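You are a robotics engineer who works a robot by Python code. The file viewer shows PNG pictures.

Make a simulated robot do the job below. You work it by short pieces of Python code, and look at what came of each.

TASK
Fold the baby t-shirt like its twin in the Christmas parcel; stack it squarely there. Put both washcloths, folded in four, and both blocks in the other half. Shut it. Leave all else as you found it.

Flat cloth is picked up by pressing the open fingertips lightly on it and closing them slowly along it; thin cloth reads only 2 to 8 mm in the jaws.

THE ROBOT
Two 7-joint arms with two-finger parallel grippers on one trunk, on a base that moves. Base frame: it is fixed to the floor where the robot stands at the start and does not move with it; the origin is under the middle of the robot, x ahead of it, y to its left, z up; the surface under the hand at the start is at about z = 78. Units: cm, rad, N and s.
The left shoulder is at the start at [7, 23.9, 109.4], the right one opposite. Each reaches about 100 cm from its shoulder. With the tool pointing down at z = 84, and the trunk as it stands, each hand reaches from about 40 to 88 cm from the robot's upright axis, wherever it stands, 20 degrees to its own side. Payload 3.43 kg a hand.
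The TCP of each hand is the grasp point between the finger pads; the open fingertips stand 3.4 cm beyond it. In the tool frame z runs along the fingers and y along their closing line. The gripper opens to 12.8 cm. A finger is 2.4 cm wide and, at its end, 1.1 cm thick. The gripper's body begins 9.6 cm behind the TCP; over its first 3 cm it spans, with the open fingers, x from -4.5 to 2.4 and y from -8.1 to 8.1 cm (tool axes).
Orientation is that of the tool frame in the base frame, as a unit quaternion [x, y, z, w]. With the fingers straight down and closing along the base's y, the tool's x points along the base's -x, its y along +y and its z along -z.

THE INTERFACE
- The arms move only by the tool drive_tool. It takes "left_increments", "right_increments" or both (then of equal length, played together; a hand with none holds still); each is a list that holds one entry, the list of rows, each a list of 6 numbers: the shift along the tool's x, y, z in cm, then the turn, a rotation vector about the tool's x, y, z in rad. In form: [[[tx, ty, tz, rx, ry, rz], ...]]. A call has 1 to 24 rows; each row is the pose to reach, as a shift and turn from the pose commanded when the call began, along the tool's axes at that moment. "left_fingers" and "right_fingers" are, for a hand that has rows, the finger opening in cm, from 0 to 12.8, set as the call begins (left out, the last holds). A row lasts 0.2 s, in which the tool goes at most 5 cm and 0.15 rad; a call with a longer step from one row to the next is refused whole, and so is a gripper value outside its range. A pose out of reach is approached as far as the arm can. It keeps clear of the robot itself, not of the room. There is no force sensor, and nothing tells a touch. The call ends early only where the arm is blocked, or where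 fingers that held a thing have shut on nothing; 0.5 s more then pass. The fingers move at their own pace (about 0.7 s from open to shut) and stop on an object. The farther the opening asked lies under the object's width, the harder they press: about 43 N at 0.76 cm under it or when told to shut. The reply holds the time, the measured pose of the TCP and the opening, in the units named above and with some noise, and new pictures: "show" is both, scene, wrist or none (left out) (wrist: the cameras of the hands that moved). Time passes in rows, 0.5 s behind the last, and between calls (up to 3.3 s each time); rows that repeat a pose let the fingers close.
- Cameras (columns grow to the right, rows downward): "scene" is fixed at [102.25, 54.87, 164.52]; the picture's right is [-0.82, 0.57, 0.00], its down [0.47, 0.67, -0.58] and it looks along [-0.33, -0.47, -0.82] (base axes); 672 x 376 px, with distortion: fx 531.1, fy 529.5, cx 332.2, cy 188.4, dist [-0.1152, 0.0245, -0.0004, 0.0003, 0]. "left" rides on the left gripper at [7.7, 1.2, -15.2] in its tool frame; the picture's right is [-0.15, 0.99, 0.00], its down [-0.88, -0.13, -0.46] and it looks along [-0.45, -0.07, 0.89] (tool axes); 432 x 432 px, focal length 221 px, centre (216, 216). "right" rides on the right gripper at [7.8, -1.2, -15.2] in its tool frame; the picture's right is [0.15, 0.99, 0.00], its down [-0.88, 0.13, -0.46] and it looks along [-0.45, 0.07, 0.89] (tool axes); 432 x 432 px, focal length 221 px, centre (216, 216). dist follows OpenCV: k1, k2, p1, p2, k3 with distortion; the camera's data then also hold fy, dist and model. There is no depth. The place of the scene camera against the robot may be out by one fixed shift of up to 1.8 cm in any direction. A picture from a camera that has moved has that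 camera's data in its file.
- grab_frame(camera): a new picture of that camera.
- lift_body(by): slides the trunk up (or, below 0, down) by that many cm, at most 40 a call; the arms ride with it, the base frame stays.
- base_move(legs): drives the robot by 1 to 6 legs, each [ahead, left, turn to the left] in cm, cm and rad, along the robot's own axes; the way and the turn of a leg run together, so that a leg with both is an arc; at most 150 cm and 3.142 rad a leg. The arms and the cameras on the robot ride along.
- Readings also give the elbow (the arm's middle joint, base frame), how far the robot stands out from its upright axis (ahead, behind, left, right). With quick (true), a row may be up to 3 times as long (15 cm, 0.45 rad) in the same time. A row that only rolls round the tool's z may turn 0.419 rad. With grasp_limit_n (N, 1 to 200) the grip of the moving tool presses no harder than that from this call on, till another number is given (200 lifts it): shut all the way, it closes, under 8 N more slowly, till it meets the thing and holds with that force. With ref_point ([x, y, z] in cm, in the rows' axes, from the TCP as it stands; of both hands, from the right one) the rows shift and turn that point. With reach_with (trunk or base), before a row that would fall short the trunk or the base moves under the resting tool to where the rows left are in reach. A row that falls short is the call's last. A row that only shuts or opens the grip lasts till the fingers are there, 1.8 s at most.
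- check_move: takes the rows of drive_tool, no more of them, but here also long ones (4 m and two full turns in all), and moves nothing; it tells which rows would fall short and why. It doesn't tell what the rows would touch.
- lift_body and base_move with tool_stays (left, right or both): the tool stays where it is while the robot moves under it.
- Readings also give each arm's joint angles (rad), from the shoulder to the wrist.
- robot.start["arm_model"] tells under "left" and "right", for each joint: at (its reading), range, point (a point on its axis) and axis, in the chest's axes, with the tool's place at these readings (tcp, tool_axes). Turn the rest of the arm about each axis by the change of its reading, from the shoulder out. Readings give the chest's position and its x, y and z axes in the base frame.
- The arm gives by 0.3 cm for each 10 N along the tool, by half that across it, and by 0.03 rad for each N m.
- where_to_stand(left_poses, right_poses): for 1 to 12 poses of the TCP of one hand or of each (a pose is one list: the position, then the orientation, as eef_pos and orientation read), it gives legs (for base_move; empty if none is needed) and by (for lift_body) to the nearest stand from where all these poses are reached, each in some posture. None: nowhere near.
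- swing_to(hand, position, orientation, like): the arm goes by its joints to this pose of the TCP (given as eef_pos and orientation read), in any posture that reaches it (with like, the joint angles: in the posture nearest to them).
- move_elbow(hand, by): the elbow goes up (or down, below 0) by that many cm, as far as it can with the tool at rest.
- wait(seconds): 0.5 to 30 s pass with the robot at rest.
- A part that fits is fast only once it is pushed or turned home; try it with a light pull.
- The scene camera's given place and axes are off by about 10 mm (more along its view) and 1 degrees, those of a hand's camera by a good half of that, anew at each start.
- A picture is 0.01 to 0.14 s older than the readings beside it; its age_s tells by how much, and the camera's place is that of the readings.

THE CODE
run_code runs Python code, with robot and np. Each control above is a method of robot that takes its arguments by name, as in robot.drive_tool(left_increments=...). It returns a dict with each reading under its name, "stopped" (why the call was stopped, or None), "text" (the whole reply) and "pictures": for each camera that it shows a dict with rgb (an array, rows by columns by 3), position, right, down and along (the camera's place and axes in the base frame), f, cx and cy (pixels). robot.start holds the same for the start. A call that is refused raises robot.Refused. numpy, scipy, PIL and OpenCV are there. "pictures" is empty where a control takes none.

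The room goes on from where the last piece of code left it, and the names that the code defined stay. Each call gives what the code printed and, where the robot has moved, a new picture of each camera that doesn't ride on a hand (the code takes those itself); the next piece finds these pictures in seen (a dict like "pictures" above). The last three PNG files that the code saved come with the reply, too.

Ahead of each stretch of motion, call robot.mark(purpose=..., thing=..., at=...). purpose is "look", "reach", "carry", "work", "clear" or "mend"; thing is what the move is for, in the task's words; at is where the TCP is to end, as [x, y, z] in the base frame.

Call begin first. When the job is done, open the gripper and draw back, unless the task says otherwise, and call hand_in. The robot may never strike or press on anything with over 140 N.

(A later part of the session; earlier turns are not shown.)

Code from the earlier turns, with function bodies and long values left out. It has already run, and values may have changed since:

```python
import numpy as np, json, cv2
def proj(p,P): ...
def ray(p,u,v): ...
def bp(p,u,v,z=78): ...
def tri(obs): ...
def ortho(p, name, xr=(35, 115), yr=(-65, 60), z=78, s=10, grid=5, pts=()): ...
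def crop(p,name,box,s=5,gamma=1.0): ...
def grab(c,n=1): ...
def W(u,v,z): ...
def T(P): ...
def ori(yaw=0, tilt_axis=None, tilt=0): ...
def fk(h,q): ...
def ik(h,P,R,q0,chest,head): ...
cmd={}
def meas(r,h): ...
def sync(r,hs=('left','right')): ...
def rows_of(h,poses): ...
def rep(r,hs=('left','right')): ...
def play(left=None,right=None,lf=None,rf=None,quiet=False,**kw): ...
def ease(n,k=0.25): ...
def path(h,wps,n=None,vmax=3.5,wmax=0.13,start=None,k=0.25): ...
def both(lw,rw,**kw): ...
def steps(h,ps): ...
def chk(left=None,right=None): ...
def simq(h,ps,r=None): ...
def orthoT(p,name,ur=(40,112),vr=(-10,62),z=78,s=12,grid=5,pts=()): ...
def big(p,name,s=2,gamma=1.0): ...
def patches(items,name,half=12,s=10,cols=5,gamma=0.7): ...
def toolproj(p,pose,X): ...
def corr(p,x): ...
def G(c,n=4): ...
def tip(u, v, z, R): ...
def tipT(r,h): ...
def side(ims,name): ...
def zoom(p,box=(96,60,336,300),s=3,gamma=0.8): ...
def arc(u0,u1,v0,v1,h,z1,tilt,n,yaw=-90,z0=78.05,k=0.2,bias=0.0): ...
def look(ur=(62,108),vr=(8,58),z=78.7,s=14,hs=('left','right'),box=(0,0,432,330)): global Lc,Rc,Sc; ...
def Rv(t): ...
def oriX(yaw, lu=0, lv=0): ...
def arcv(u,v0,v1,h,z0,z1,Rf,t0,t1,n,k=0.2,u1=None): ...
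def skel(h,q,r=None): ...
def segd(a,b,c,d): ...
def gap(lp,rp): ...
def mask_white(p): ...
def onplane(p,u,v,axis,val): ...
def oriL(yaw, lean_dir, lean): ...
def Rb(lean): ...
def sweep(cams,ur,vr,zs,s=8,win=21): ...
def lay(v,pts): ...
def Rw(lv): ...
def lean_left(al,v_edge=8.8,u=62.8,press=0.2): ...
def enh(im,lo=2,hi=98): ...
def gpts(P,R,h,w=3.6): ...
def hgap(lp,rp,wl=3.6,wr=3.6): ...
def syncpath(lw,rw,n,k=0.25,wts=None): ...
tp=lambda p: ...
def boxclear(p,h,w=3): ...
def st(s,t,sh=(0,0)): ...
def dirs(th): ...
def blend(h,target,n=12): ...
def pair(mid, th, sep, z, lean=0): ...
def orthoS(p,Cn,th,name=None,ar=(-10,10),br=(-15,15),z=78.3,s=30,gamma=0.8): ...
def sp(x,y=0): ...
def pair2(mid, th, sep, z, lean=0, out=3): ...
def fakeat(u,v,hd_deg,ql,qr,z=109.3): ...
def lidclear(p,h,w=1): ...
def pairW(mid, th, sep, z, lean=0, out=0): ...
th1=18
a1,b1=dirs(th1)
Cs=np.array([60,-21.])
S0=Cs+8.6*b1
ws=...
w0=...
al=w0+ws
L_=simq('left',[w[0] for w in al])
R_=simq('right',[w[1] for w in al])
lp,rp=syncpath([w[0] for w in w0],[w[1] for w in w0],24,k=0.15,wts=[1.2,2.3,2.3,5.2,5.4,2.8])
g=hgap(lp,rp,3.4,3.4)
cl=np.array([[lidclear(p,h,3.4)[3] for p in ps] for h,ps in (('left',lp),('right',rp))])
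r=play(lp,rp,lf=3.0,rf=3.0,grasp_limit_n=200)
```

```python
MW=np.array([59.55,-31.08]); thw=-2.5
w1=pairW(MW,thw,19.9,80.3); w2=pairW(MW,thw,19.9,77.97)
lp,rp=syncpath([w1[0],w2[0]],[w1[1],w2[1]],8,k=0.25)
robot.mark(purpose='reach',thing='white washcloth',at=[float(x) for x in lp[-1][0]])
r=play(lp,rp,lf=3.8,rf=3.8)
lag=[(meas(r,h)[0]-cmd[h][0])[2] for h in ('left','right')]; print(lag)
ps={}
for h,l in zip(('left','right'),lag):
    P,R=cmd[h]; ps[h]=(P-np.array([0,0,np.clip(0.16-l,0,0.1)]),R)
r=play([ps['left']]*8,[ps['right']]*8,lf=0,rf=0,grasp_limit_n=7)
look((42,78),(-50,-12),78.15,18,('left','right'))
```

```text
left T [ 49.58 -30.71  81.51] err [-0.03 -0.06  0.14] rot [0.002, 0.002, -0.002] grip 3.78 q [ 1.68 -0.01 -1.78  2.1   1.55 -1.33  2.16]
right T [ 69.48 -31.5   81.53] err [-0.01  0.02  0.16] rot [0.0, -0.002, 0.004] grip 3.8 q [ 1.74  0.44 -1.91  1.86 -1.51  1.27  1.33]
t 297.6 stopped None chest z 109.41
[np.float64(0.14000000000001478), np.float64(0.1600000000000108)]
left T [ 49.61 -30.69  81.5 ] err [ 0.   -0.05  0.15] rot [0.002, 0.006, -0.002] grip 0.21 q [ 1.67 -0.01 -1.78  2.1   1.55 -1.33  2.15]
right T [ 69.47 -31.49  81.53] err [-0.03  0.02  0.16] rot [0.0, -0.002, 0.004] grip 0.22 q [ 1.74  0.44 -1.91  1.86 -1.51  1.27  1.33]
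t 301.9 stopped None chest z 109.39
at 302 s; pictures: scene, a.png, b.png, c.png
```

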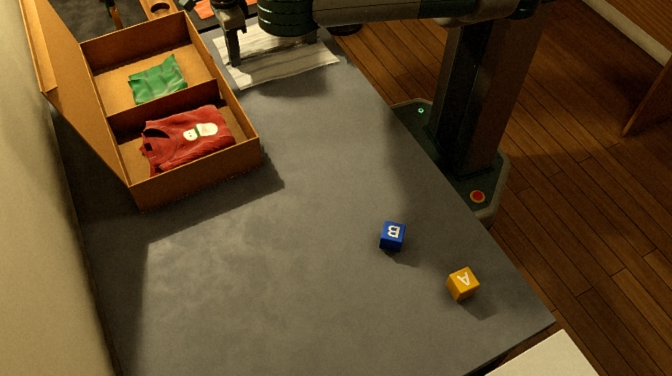

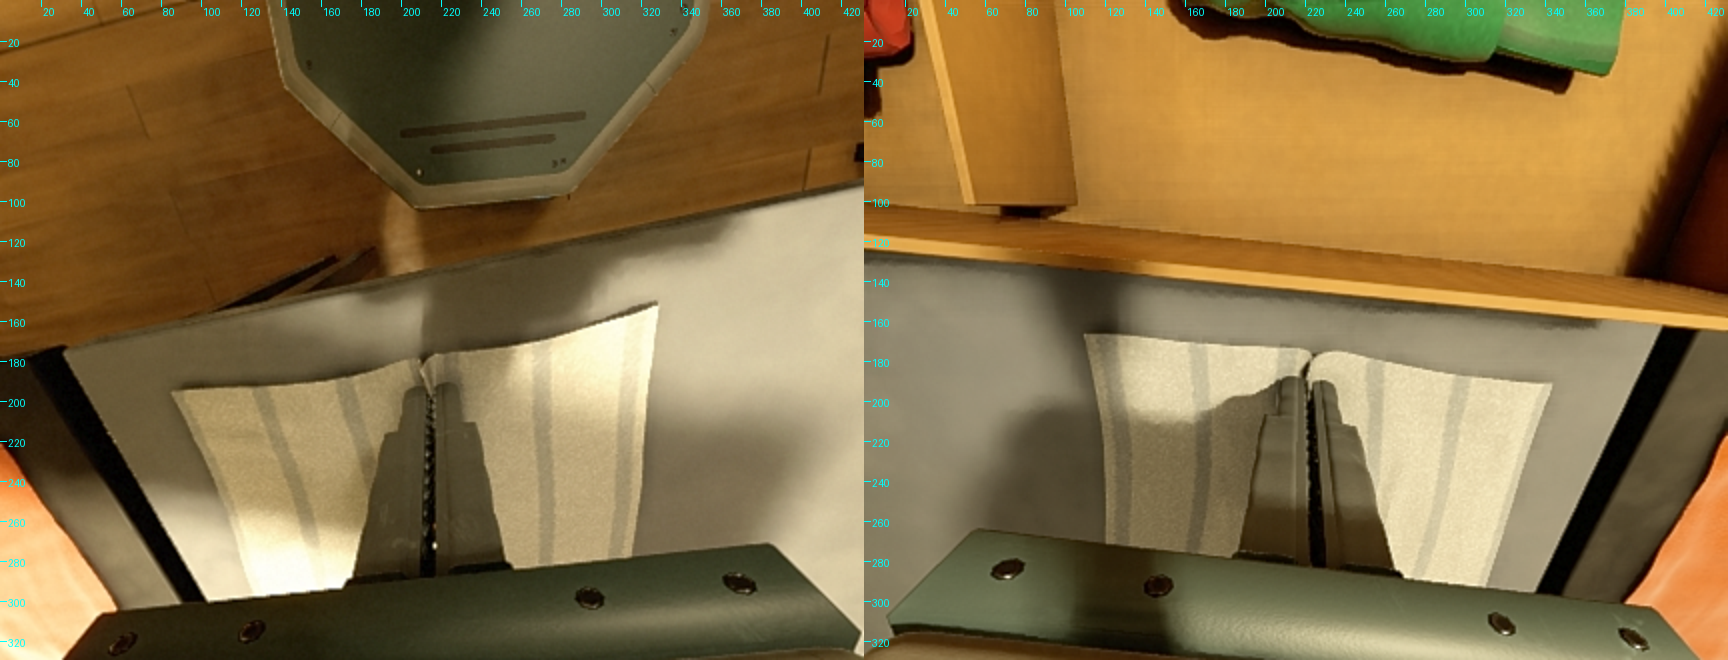

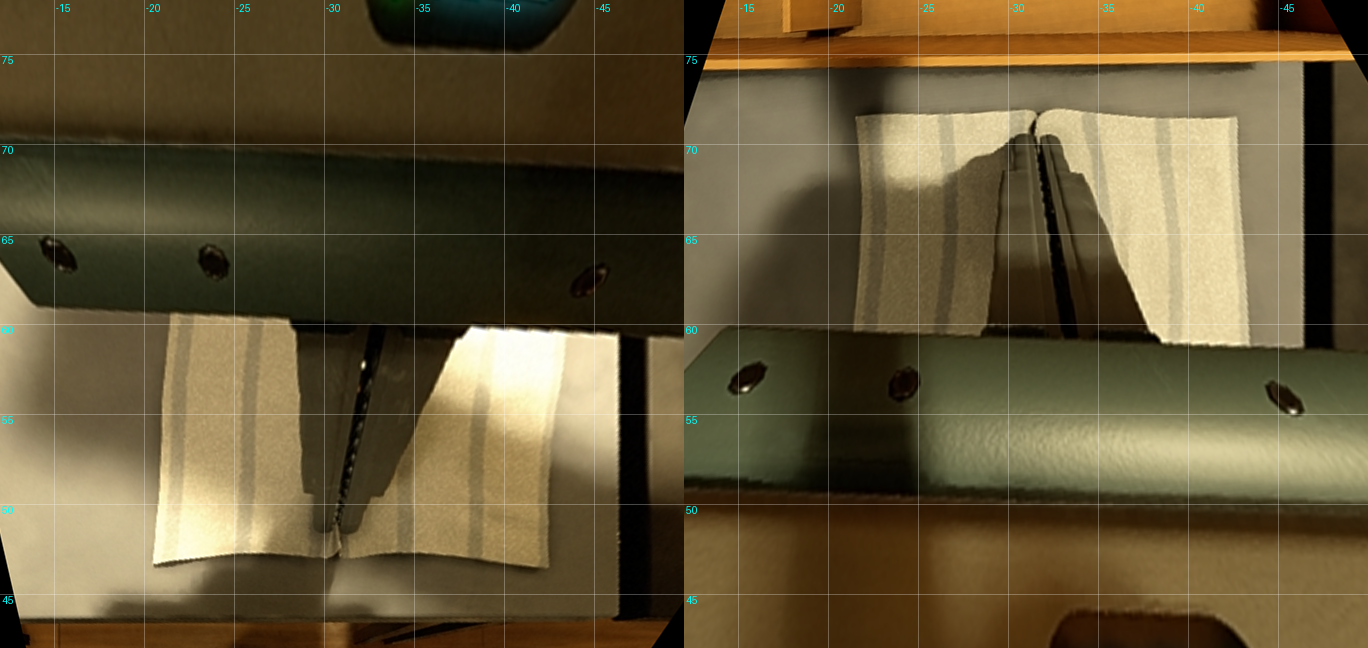

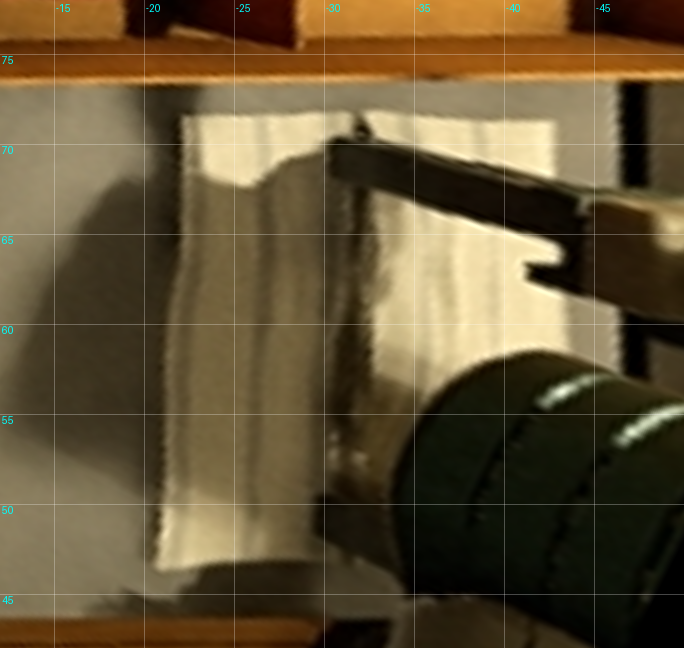

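```python
S0=Cs+8.0*b1
ws=[pairW(MW+[0,0.3],thw,19.9,81.5),pairW(MW+[-0.4,3.5],2,20.0,88.5),pairW((58.4,-20.5),11,20.0,92),pairW(S0,th1,20.0,91.4)]
lp,rp=syncpath([w[0] for w in ws],[w[1] for w in ws],16,k=0.28,wts=[4,7.5,8,7.5])
chk(lp,rp); print(np.round(gap(lp,rp),1).min(0),min(boxclear(p,'right',0.2) for p in rp))
robot.mark(purpose='work',thing='white washcloth',at=[float(x) for x in pairW(S0-14.3*b1,th1,20,79.4,-24)[0][0]])
r=play(lp,rp,lf=0,rf=0,grasp_limit_n=20)
Rc=G('right',2);Lc=G('left',2);Sc=G('scene',2)
side([zoom(c,(100,90,340,300),3,0.8) for c in (Lc,Rc)],'a.png'); zoom(Sc,(220,0,400,140),5,0.8).save('b.png')
```

```text
left (16, np.float64(2.522105336046766), 0.04601942363656928)
right (16, np.float64(2.9417034176062358), 0.04601942363656928)
every row is in reach
[14.1 14.1 17.4 19.9] 4.9
left T [ 48.14 -16.45  94.71] err [ 0.13  0.04 -0.09] rot [-0.002, 0.008, -0.004] grip 0.2 q [ 1.92  0.35 -1.58  2.44  1.87 -1.39  2.47]
right T [ 67.01 -10.21  94.77] err [-0.02  0.09 -0.03] rot [-0.004, -0.001, -0.004] grip 0.21 q [ 1.88  0.   -1.7   1.61 -1.27  1.44  1.16]
t 306.4 stopped None chest z 109.4
at 306 s; pictures: scene, a.png, b.png
```

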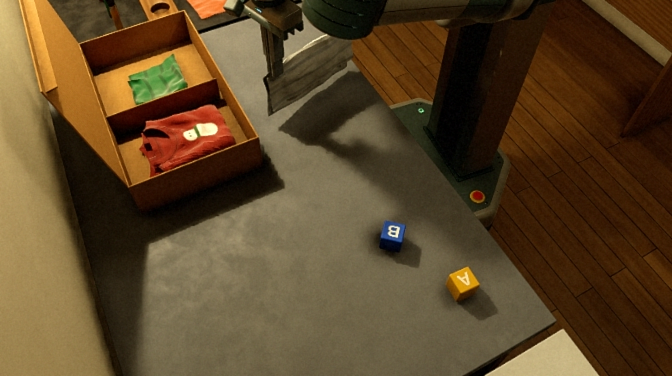

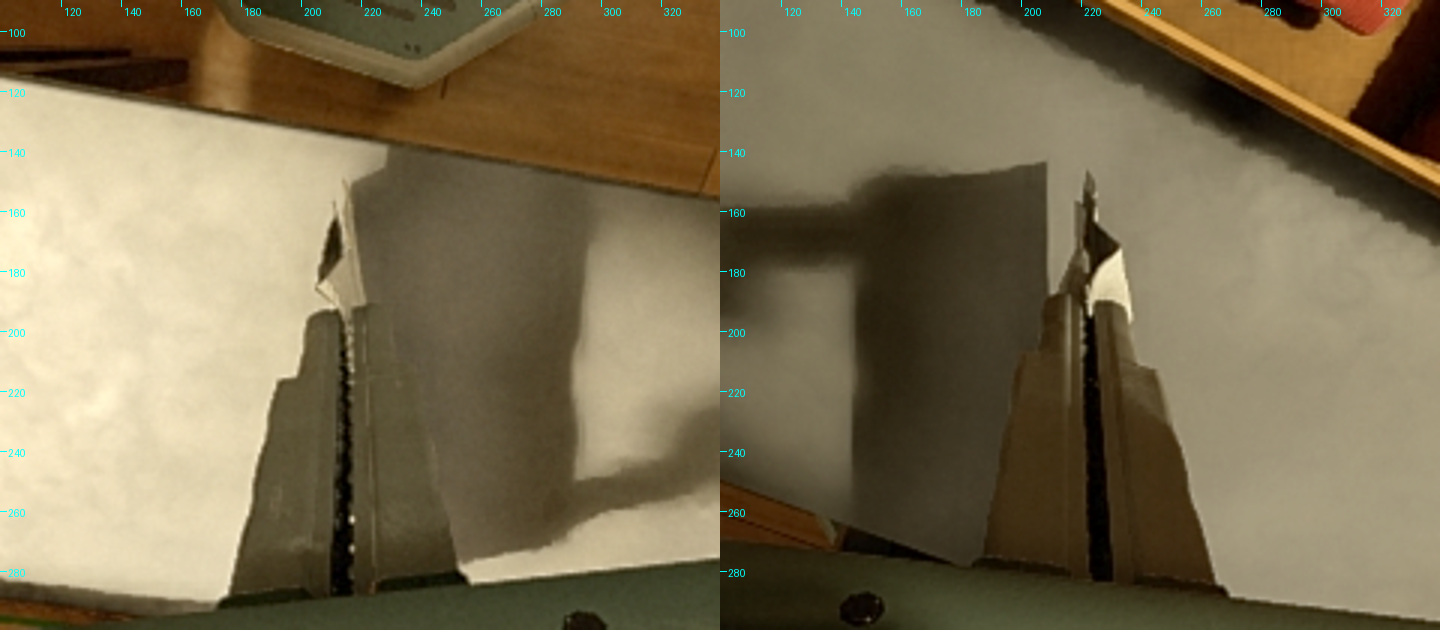

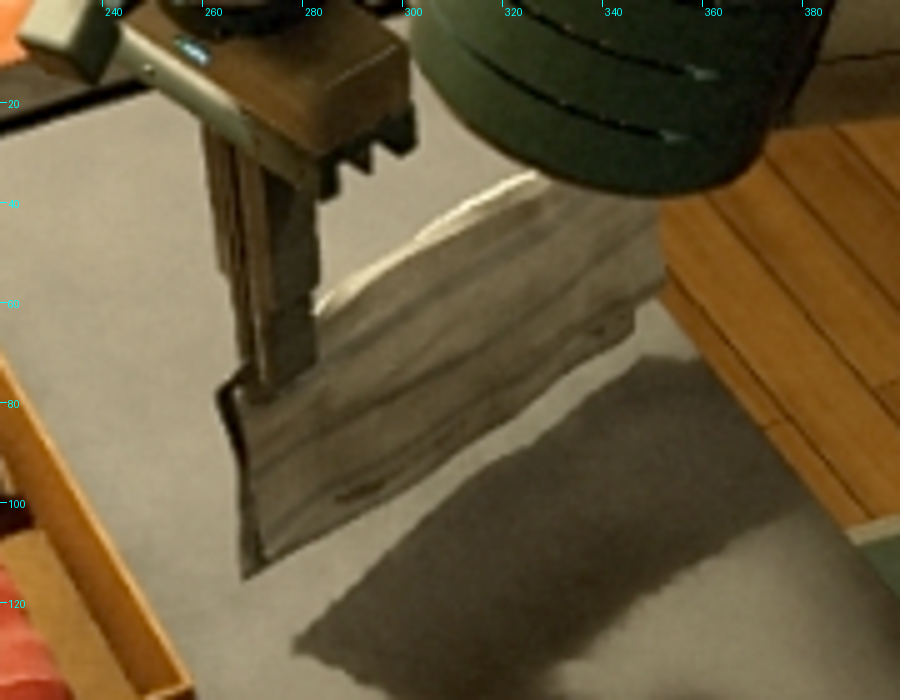

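```python
prof=[(0.9,89.5,2),(3.6,88.4,6),(6.6,86.6,11),(10.0,83.6,17),(12.5,80.8,22),(13.6,79.4,24)]
ws=[pairW(S0-d*b1,th1,19.95,z,-t) for d,z,t in prof]
lp,rp=syncpath([w[0] for w in ws],[w[1] for w in ws],16,k=0.22)
chk(lp,rp); print(np.round(gap(lp,rp),1).min(0),min(boxclear(p,'right',3) for p in rp))
r=play(lp,rp)
th2=th1-90; a,b=dirs(th2); Cm=S0-8.3*b1
Rc=G('right',4);Lc=G('left',4);Sc=G('scene',4)
side([orthoS(c,Cm,th2,s=26) for c in (Lc,Rc)],'a.png'); orthoS(Sc,Cm,th2,'b.png')
```

```text
left (16, np.float64(1.6915012288750118), 0.03673484630996162)
right (16, np.float64(1.6915044895652382), 0.03673484630996165)
every row is in reach
[13.1 14.  13.1 19.9] 1.0
left T [ 52.67 -30.75  82.46] err [-0.   -0.03 -0.05] rot [-0.004, 0.001, -0.001] grip 0.19 q [ 1.7  -0.15 -1.84  1.72  1.92 -1.59  2.23]
right T [ 71.6  -24.5   82.49] err [-0.05  0.06 -0.02] rot [-0.008, 0.0, 0.001] grip 0.21 q [ 1.56  0.46 -1.68  1.69 -1.3   1.16  0.74]
t 311.0 stopped None chest z 109.31
at 311 s; pictures: scene, a.png, b.png
```

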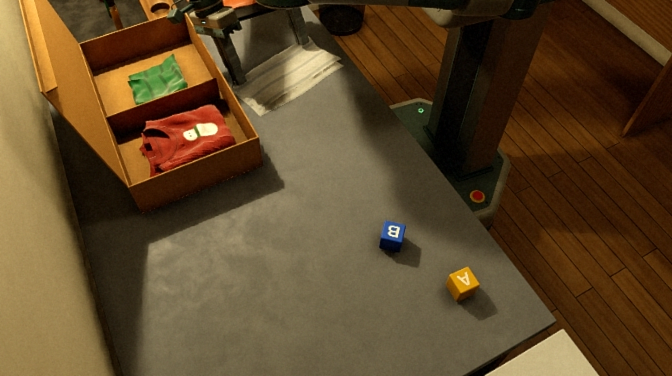

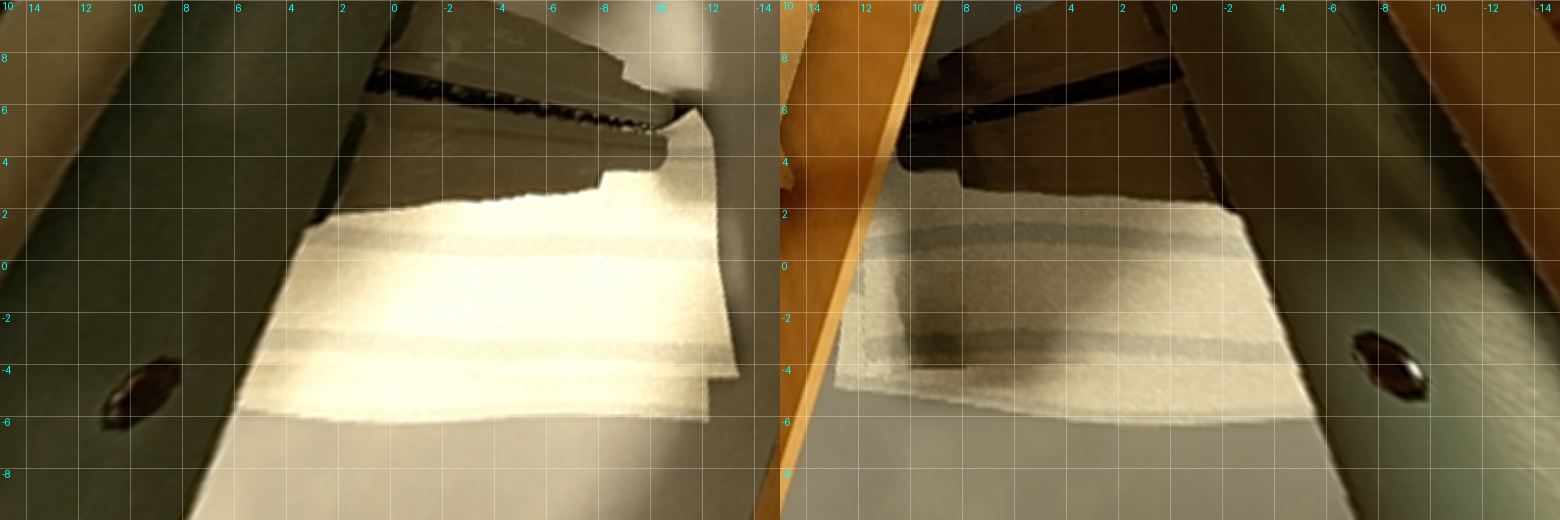

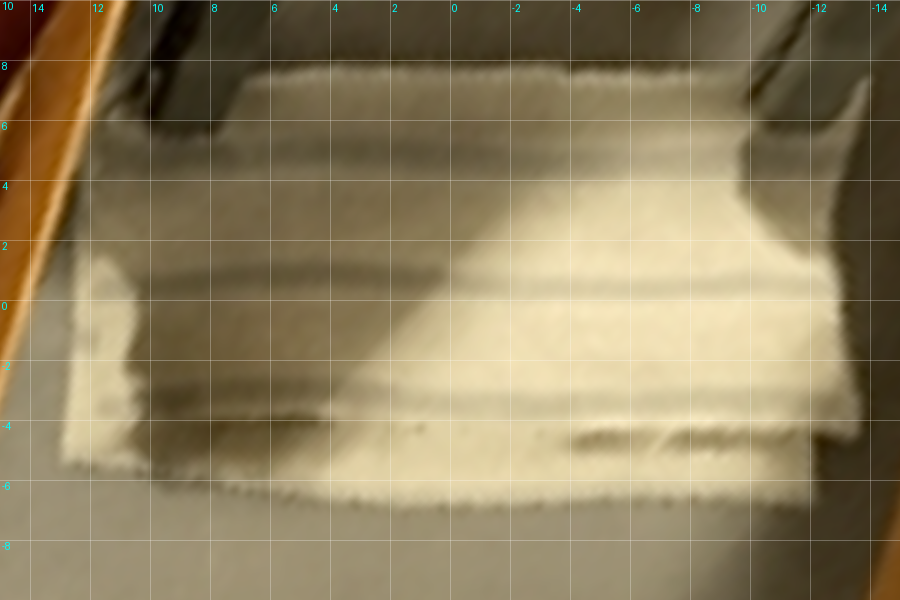

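```python
mid=S0-13.6*b1
w1=pairW(mid-0.2*b1,th1,19.9,79.8,-24); w2=pairW(mid-1.3*b1-0.6*a1,th1,19,83.8,-19)
w3=pair2(Cm+1.5*a-0.8*b,th1-45,16,86.3,0,3); w4=pair2(Cm,th2,13.2,84,0,3)
ws=[w1,w2,w3,w4]
lp,rp=syncpath([w[0] for w in ws],[w[1] for w in ws],21,k=0.18,wts=[1.6,2.3,6.4,6.2])
chk(lp,rp); g=hgap(lp,rp,3,3); bc=[boxclear(p,'right',3) for p in rp]; print(g,np.round(gap(lp,rp),1).min(0),bc)
assert g.min()>2 and min(bc)>=0.95
robot.mark(purpose='reach',thing='white washcloth',at=[float(x) for x in lp[-1][0]])
r=play(lp,rp,lf=3.0,rf=3.0,grasp_limit_n=200); sync(r)
Rc=G('right',8);Lc=G('left',8);Sc=G('scene',6)
side([orthoS(c,Cm,th2,s=28,gamma=1.3) for c in (Lc,Rc)],'a.png'); orthoS(Sc,Cm,th2,'b.png')
```

```text
left (21, np.float64(2.6159784498817107), 0.12855690443660828)
right (21, np.float64(2.1684319736980457), 0.12615723356624925)
every row is in reach
[10.9 10.9 10.9 10.8 10.5 10.   9.4  8.7  8.2  8.   8.1  8.4  8.3  7.9  7.4  6.9  6.4  6.   5.8  5.6  5.6] [13.  15.8 13.  14.6] [np.float64(1.0), np.float64(1.0), np.float64(1.2), np.float64(1.4), np.float64(2.0), np.float64(2.6), np.float64(3.5), np.float64(4.4), np.float64(5.1), np.float64(5.3), np.float64(5.6), np.float64(6.0), np.float64(6.4), np.float64(6.8), np.float64(7.4), np.float64(7.9), np.float64(8.6), np.float64(9.2), np.float64(9.8), np.float64(10.1), np.float64(10.2)]
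left T [ 58.09 -14.89  87.31] err [ 0.09 -0.05 -0.09] rot [-0.001, 0.008, 0.002] grip 2.99 q [ 1.69  0.51 -1.65  2.29  1.6  -1.44  0.62]
right T [ 62.22 -27.59  87.38] err [ 0.03  0.14 -0.02] rot [-0.006, 0.001, 0.003] grip 3.01 q [ 1.91  0.41 -1.93  2.07 -1.38  1.19  2.72]
t 316.6 stopped None chest z 109.38
at 317 s; pictures: scene, a.png, b.png
```

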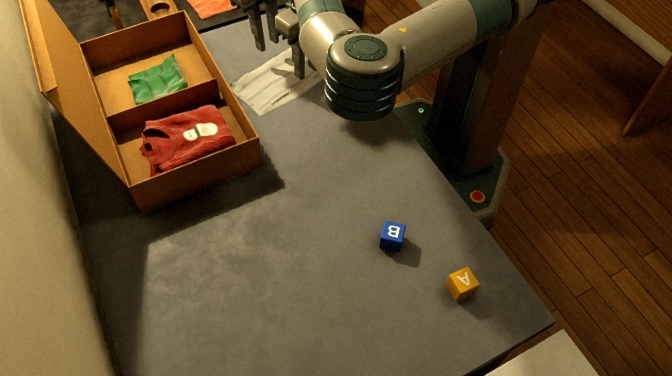

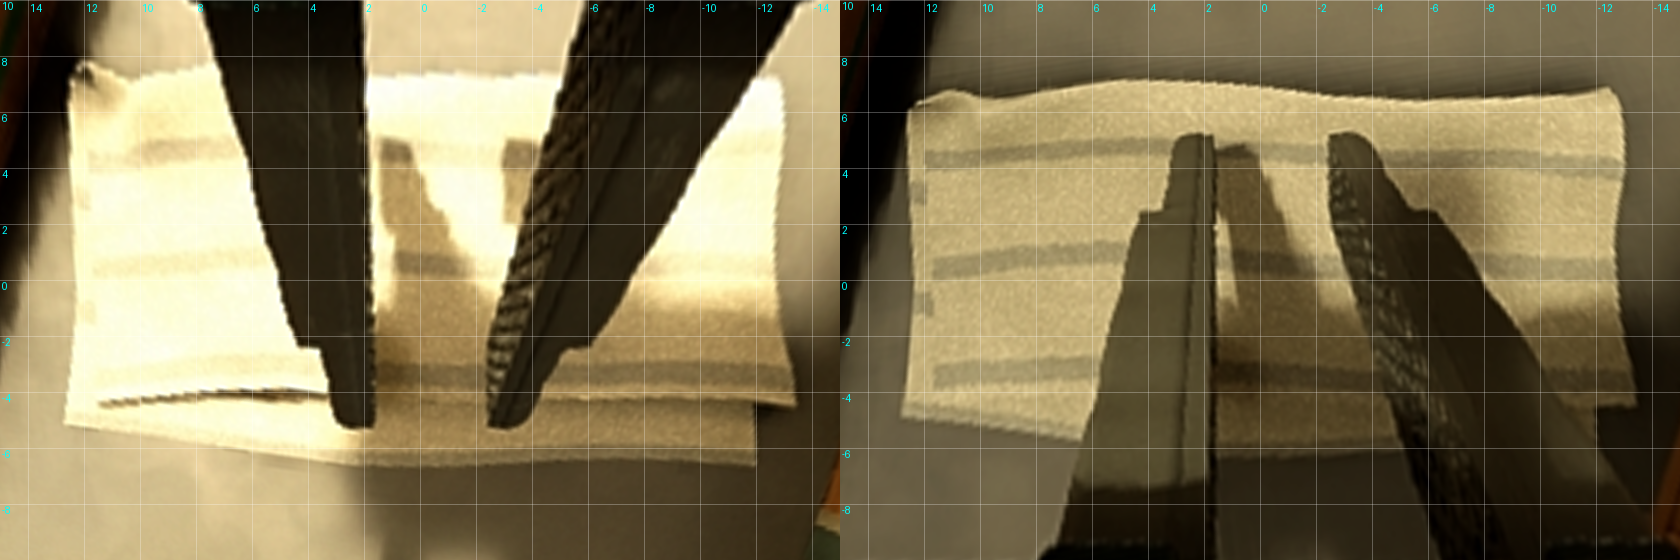

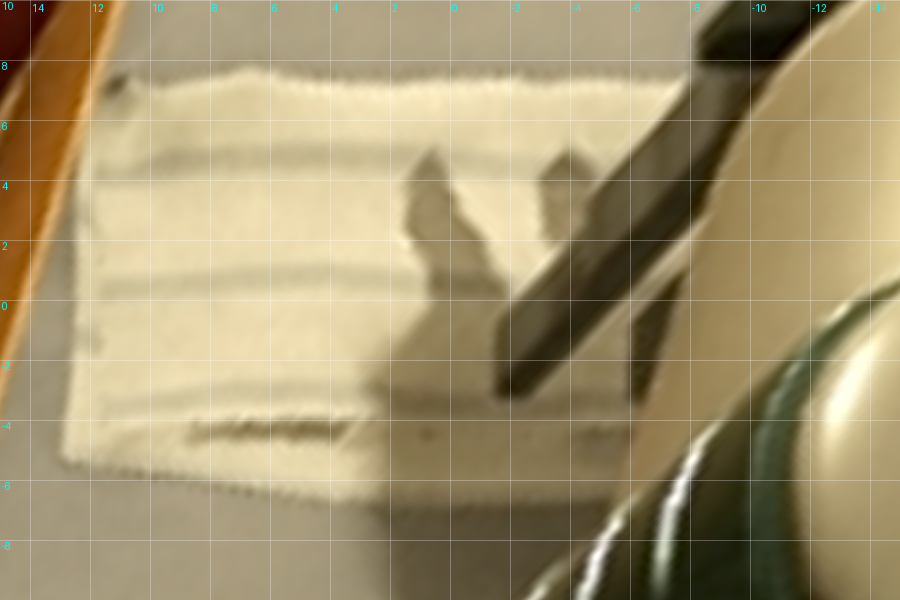

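```python
def sp(x,y=0): return Cm+x*a+y*b
RL2=oriL(th2,-a,1.3); RR2=oriL(th2-180,a,1.7)
lw=[tip(*sp(-6.0,0.05),80.3,RL2),tip(*sp(-5.92,0.05),77.98,RL2)]
rw=[tip(*sp(6.3,-0.4),80.3,RR2),tip(*sp(6.25,-0.4),78.03,RR2)]
lp,rp=syncpath(lw,rw,8,k=0.25)
chk(lp,rp); print(hgap(lp,rp,3.8,3.8),np.round(gap(lp,rp),1).min(0))
robot.mark(purpose='reach',thing='white washcloth',at=[float(x) for x in lp[-1][0]])
r=play(lp,rp,lf=3.8,rf=3.8)
lag=[(meas(r,h)[0]-cmd[h][0])[2] for h in ('left','right')]; print(lag)
Rc=G('right',6);Lc=G('left',6)
side([orthoS(c,Cm,th2,s=28,gamma=1.3) for c in (Lc,Rc)],'a.png')
```

```text
left (8, np.float64(1.0039404275378079), 0.00780977508084132)
right (8, np.float64(1.012697062519273), 0.004858339615522667)
every row is in reach
[5.2 4.9 4.5 4.2 4.  3.9 3.9 3.9] [13.6 13.6 13.6 12.9]
left T [ 58.25 -15.53  81.52] err [-0.04  0.04  0.14] rot [-0.002, -0.004, -0.002] grip 3.8 q [ 1.6   0.47 -1.74  2.25  1.48 -1.42  0.64]
right T [ 61.67 -27.41  81.56] err [-0.    0.04  0.13] rot [-0.001, -0.0, -0.003] grip 3.81 q [ 1.82  0.37 -2.    2.08 -1.51  1.14  2.8 ]
t 318.7 stopped None chest z 109.34
[np.float64(0.14087512830282378), np.float64(0.13149647559410482)]
at 319 s; pictures: scene, a.png
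```

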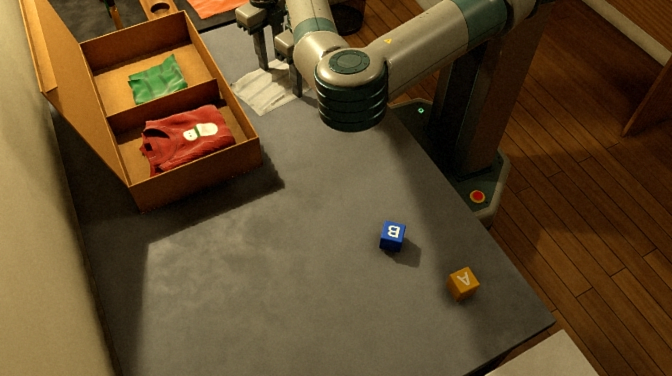

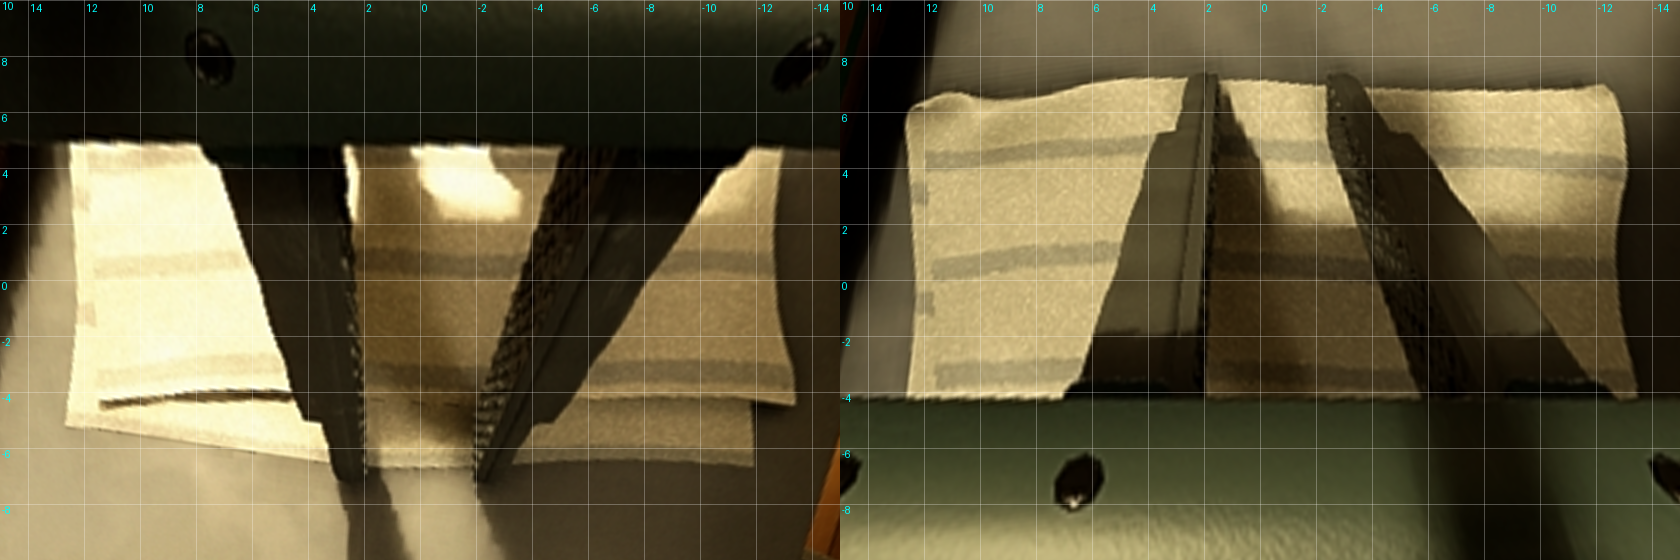

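```python
ps={h:(cmd[h][0]-np.array([0,0,0.025]),cmd[h][1]) for h in ('left','right')}
r=play([ps['left']]*8,[ps['right']]*8,lf=0,rf=0,grasp_limit_n=7)
Rc=G('right',6);Lc=G('left',6);Sc=G('scene',6)
side([zoom(c,(80,140,360,300),3,1.2) for c in (Lc,Rc)],'a.png'); zoom(Sc,(225,30,335,125),8,1.0).save('b.png')
```

```text
left T [ 58.29 -15.53  81.52] err [0.   0.03 0.17] rot [-0.005, -0.002, -0.002] grip 0.22 q [ 1.6   0.47 -1.74  2.25  1.47 -1.41  0.64]
right T [ 61.63 -27.42  81.55] err [-0.04  0.03  0.15] rot [0.002, -0.002, -0.004] grip 0.92 q [ 1.83  0.37 -2.    2.09 -1.51  1.13  2.81]
t 322.4 stopped None chest z 109.42
at 322 s; pictures: scene, a.png, b.png
```

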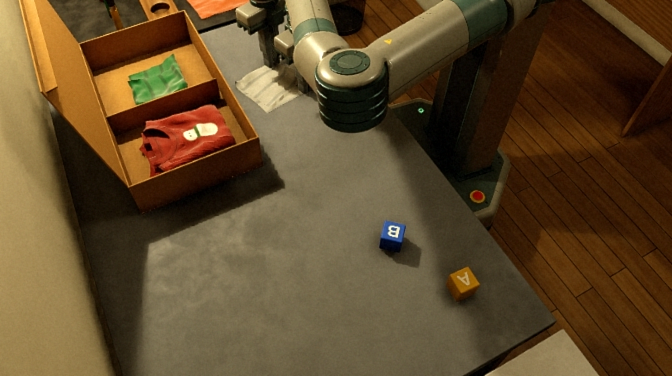

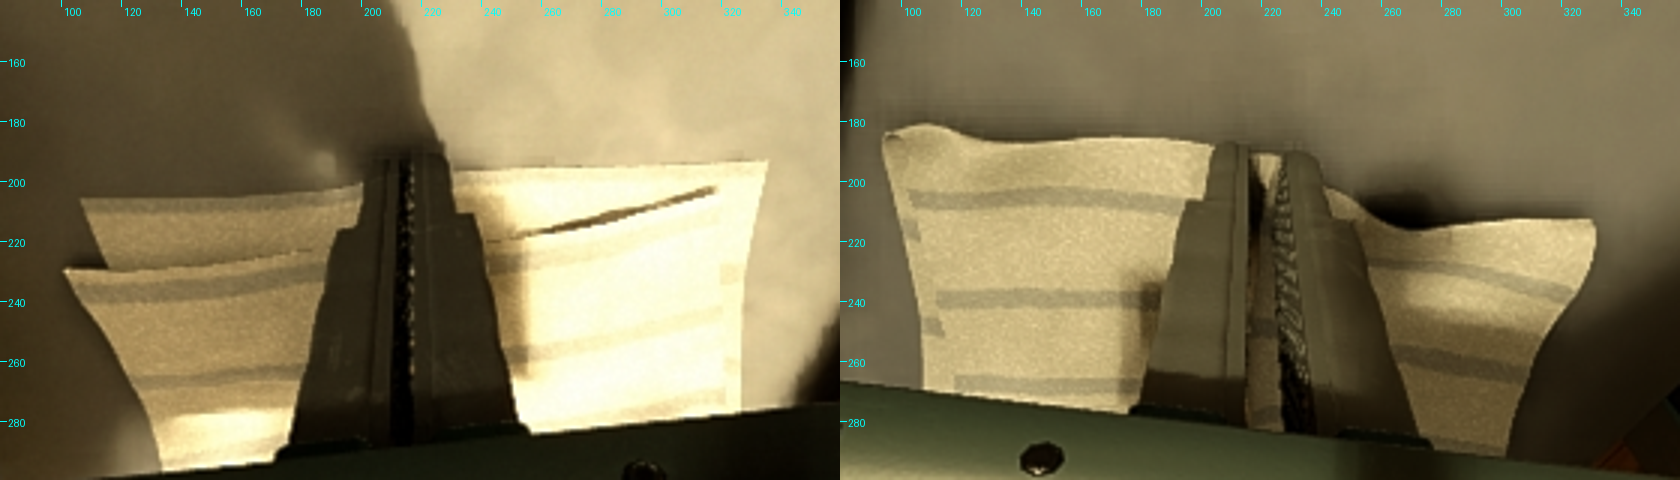

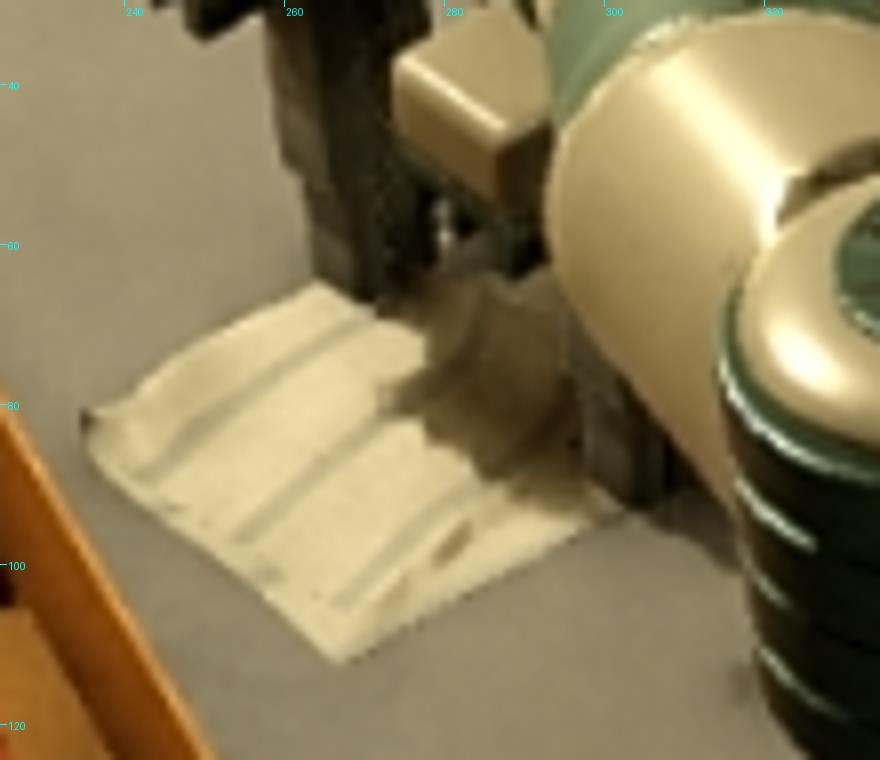

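```python
Rc=G('right',10);Lc=G('left',6)
side([orthoS(c,Cm,th2,s=28,gamma=1.3) for c in (Lc,Rc)],'a.png')
zoom(Rc,(180,175,280,290),8,0.7).save('b.png')
r=robot.grab_frame(camera='right'); print(r.get('right_grip_width'))
```

```text
None
at 322 s; pictures: a.png, b.png
```

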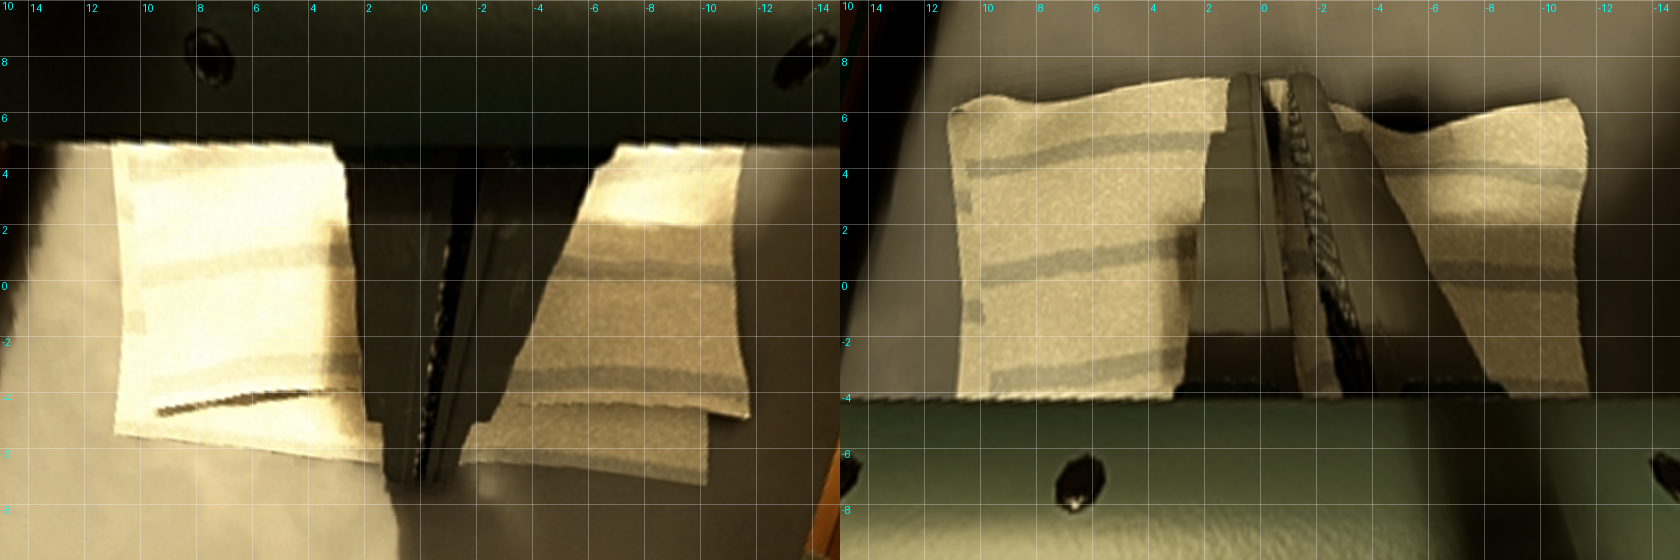

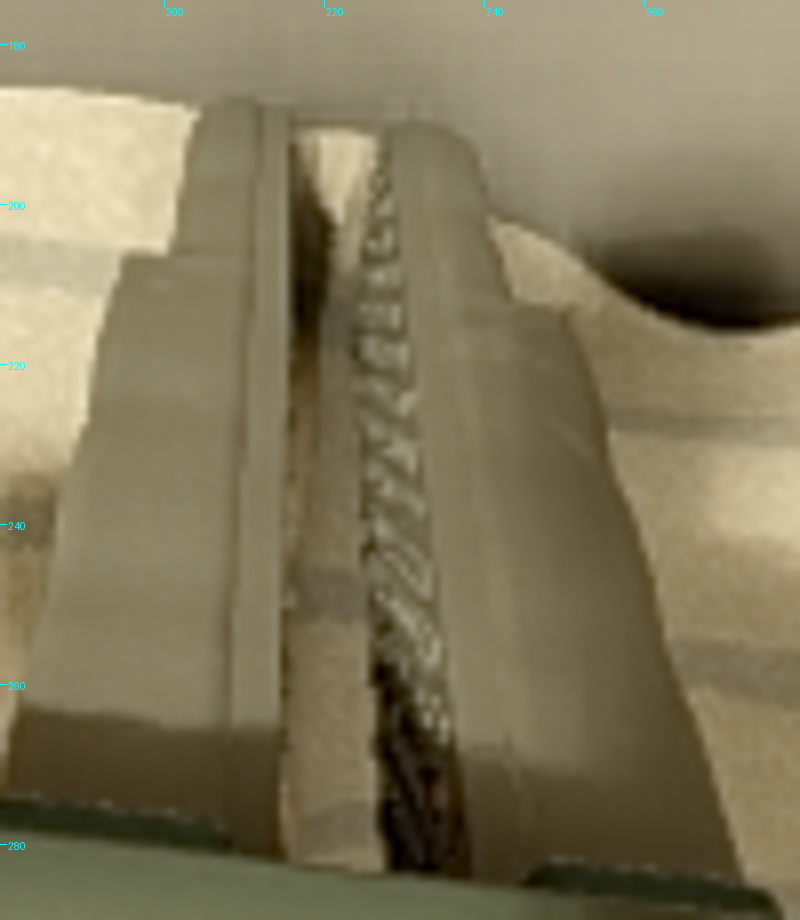

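```python
r=play([cmd['left']]*3,[cmd['right']]*3,lf=0,rf=0,grasp_limit_n=20)
Rc=G('right',10);Lc=G('left',6)
side([orthoS(c,Cm,th2,s=28,gamma=1.3) for c in (Lc,Rc)],'a.png')
zoom(Rc,(180,175,280,290),8,0.7).save('b.png')
```

```text
left T [ 58.28 -15.54  81.52] err [-0.01  0.02  0.17] rot [-0.002, -0.004, -0.003] grip 0.2 q [ 1.6   0.46 -1.74  2.25  1.47 -1.42  0.64]
right T [ 61.63 -27.41  81.56] err [-0.04  0.04  0.16] rot [0.006, -0.0, -0.004] grip 0.18 q [ 1.83  0.37 -2.    2.08 -1.51  1.13  2.8 ]
t 324.2 stopped None chest z 109.42
at 324 s; pictures: scene, a.png, b.png
```

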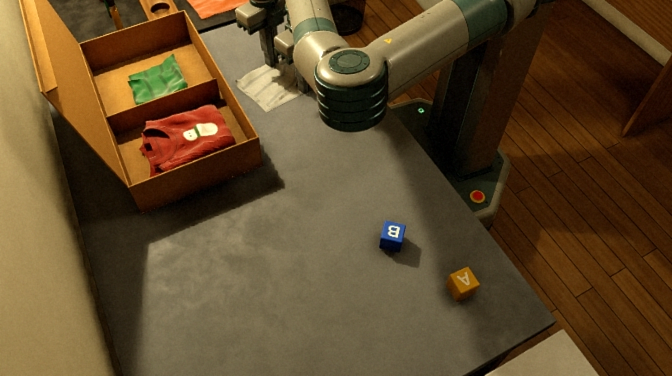

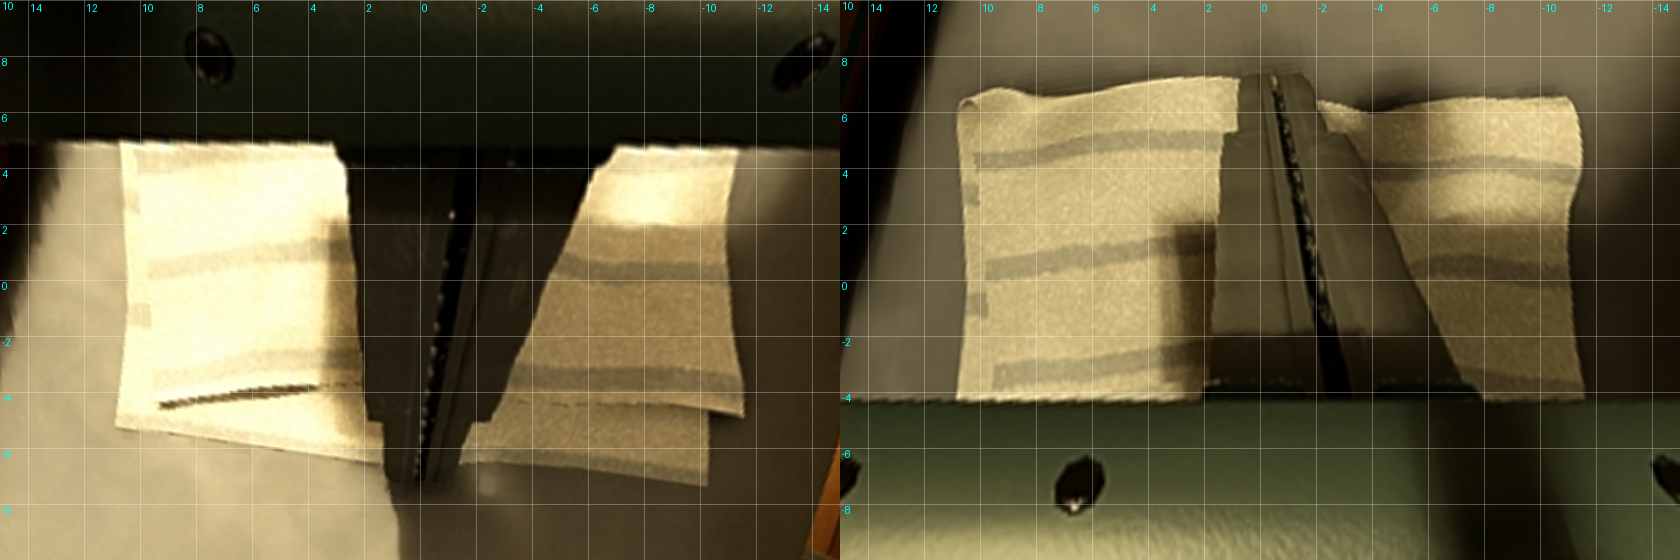

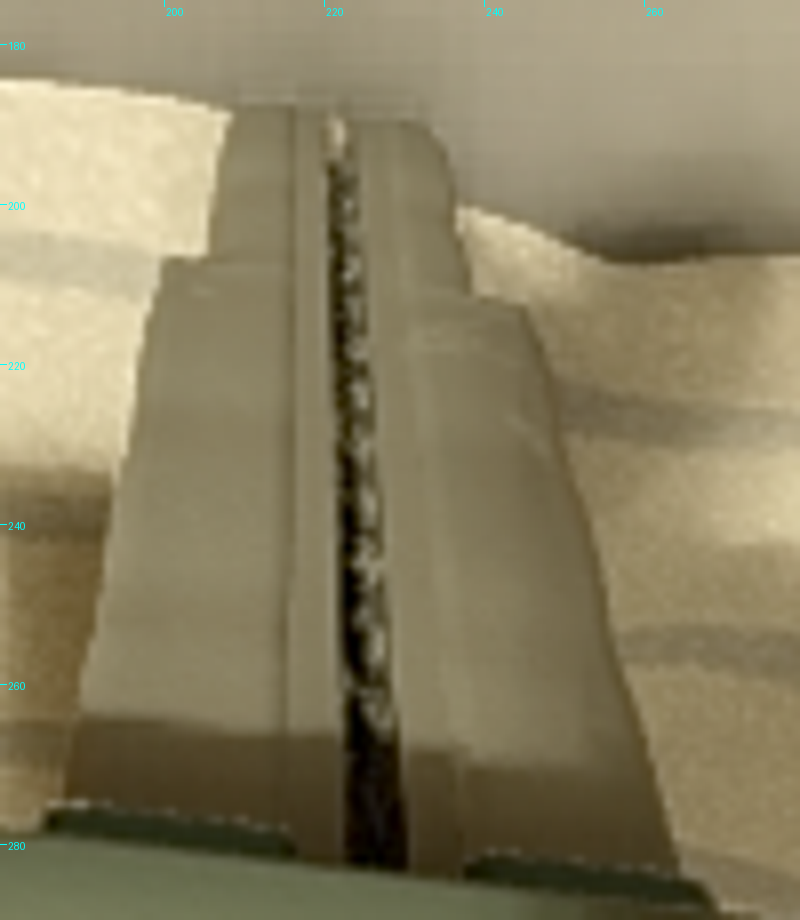

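```python
M0=sp(0.165,-0.175)
ws=[pair2(M0,th2,12.1,81,0,2),pair2(M0+[0.8,-0.8],th2-2,12.05,88,1,3.3),pair2(M0+[3.5,-3],th2-7,12.05,94,4,4)]
lp,rp=syncpath([w[0] for w in ws],[w[1] for w in ws],13,k=0.28,wts=[3.8,7,7])
chk(lp,rp); print(np.round(gap(lp,rp),1).min(0))
robot.mark(purpose='carry',thing='white washcloth',at=[float(x) for x in pair2((84,-32.5),-90,12,82,17,4)[0][0]])
r=play(lp,rp)
Rc=G('right',4);Lc=G('left',4);Sc=G('scene',4)
side([zoom(c,(130,110,310,290),4,1.0) for c in (Lc,Rc)],'a.png'); zoom(Sc,(215,0,335,100),8,0.9).save('b.png')
```

```text
left (13, np.float64(2.00879095414773), 0.027525460413903902)
right (13, np.float64(2.0077757848863644), 0.02817372870277536)
every row is in reach
[13.6 13.6 13.6 12.9]
left T [ 61.94 -18.42  97.39] err [-0.11 -0.02  0.01] rot [-0.003, -0.005, -0.002] grip 0.2 q [ 1.84  0.43 -1.54  2.13  1.76 -1.53  0.42]
right T [ 64.37 -30.74  97.36] err [-0.07 -0.06 -0.02] rot [0.003, -0.001, -0.005] grip 0.18 q [ 2.06  0.52 -1.85  2.04 -1.24  1.27  2.72]
t 327.3 stopped None chest z 109.27
at 328 s; pictures: scene, a.png, b.png
```

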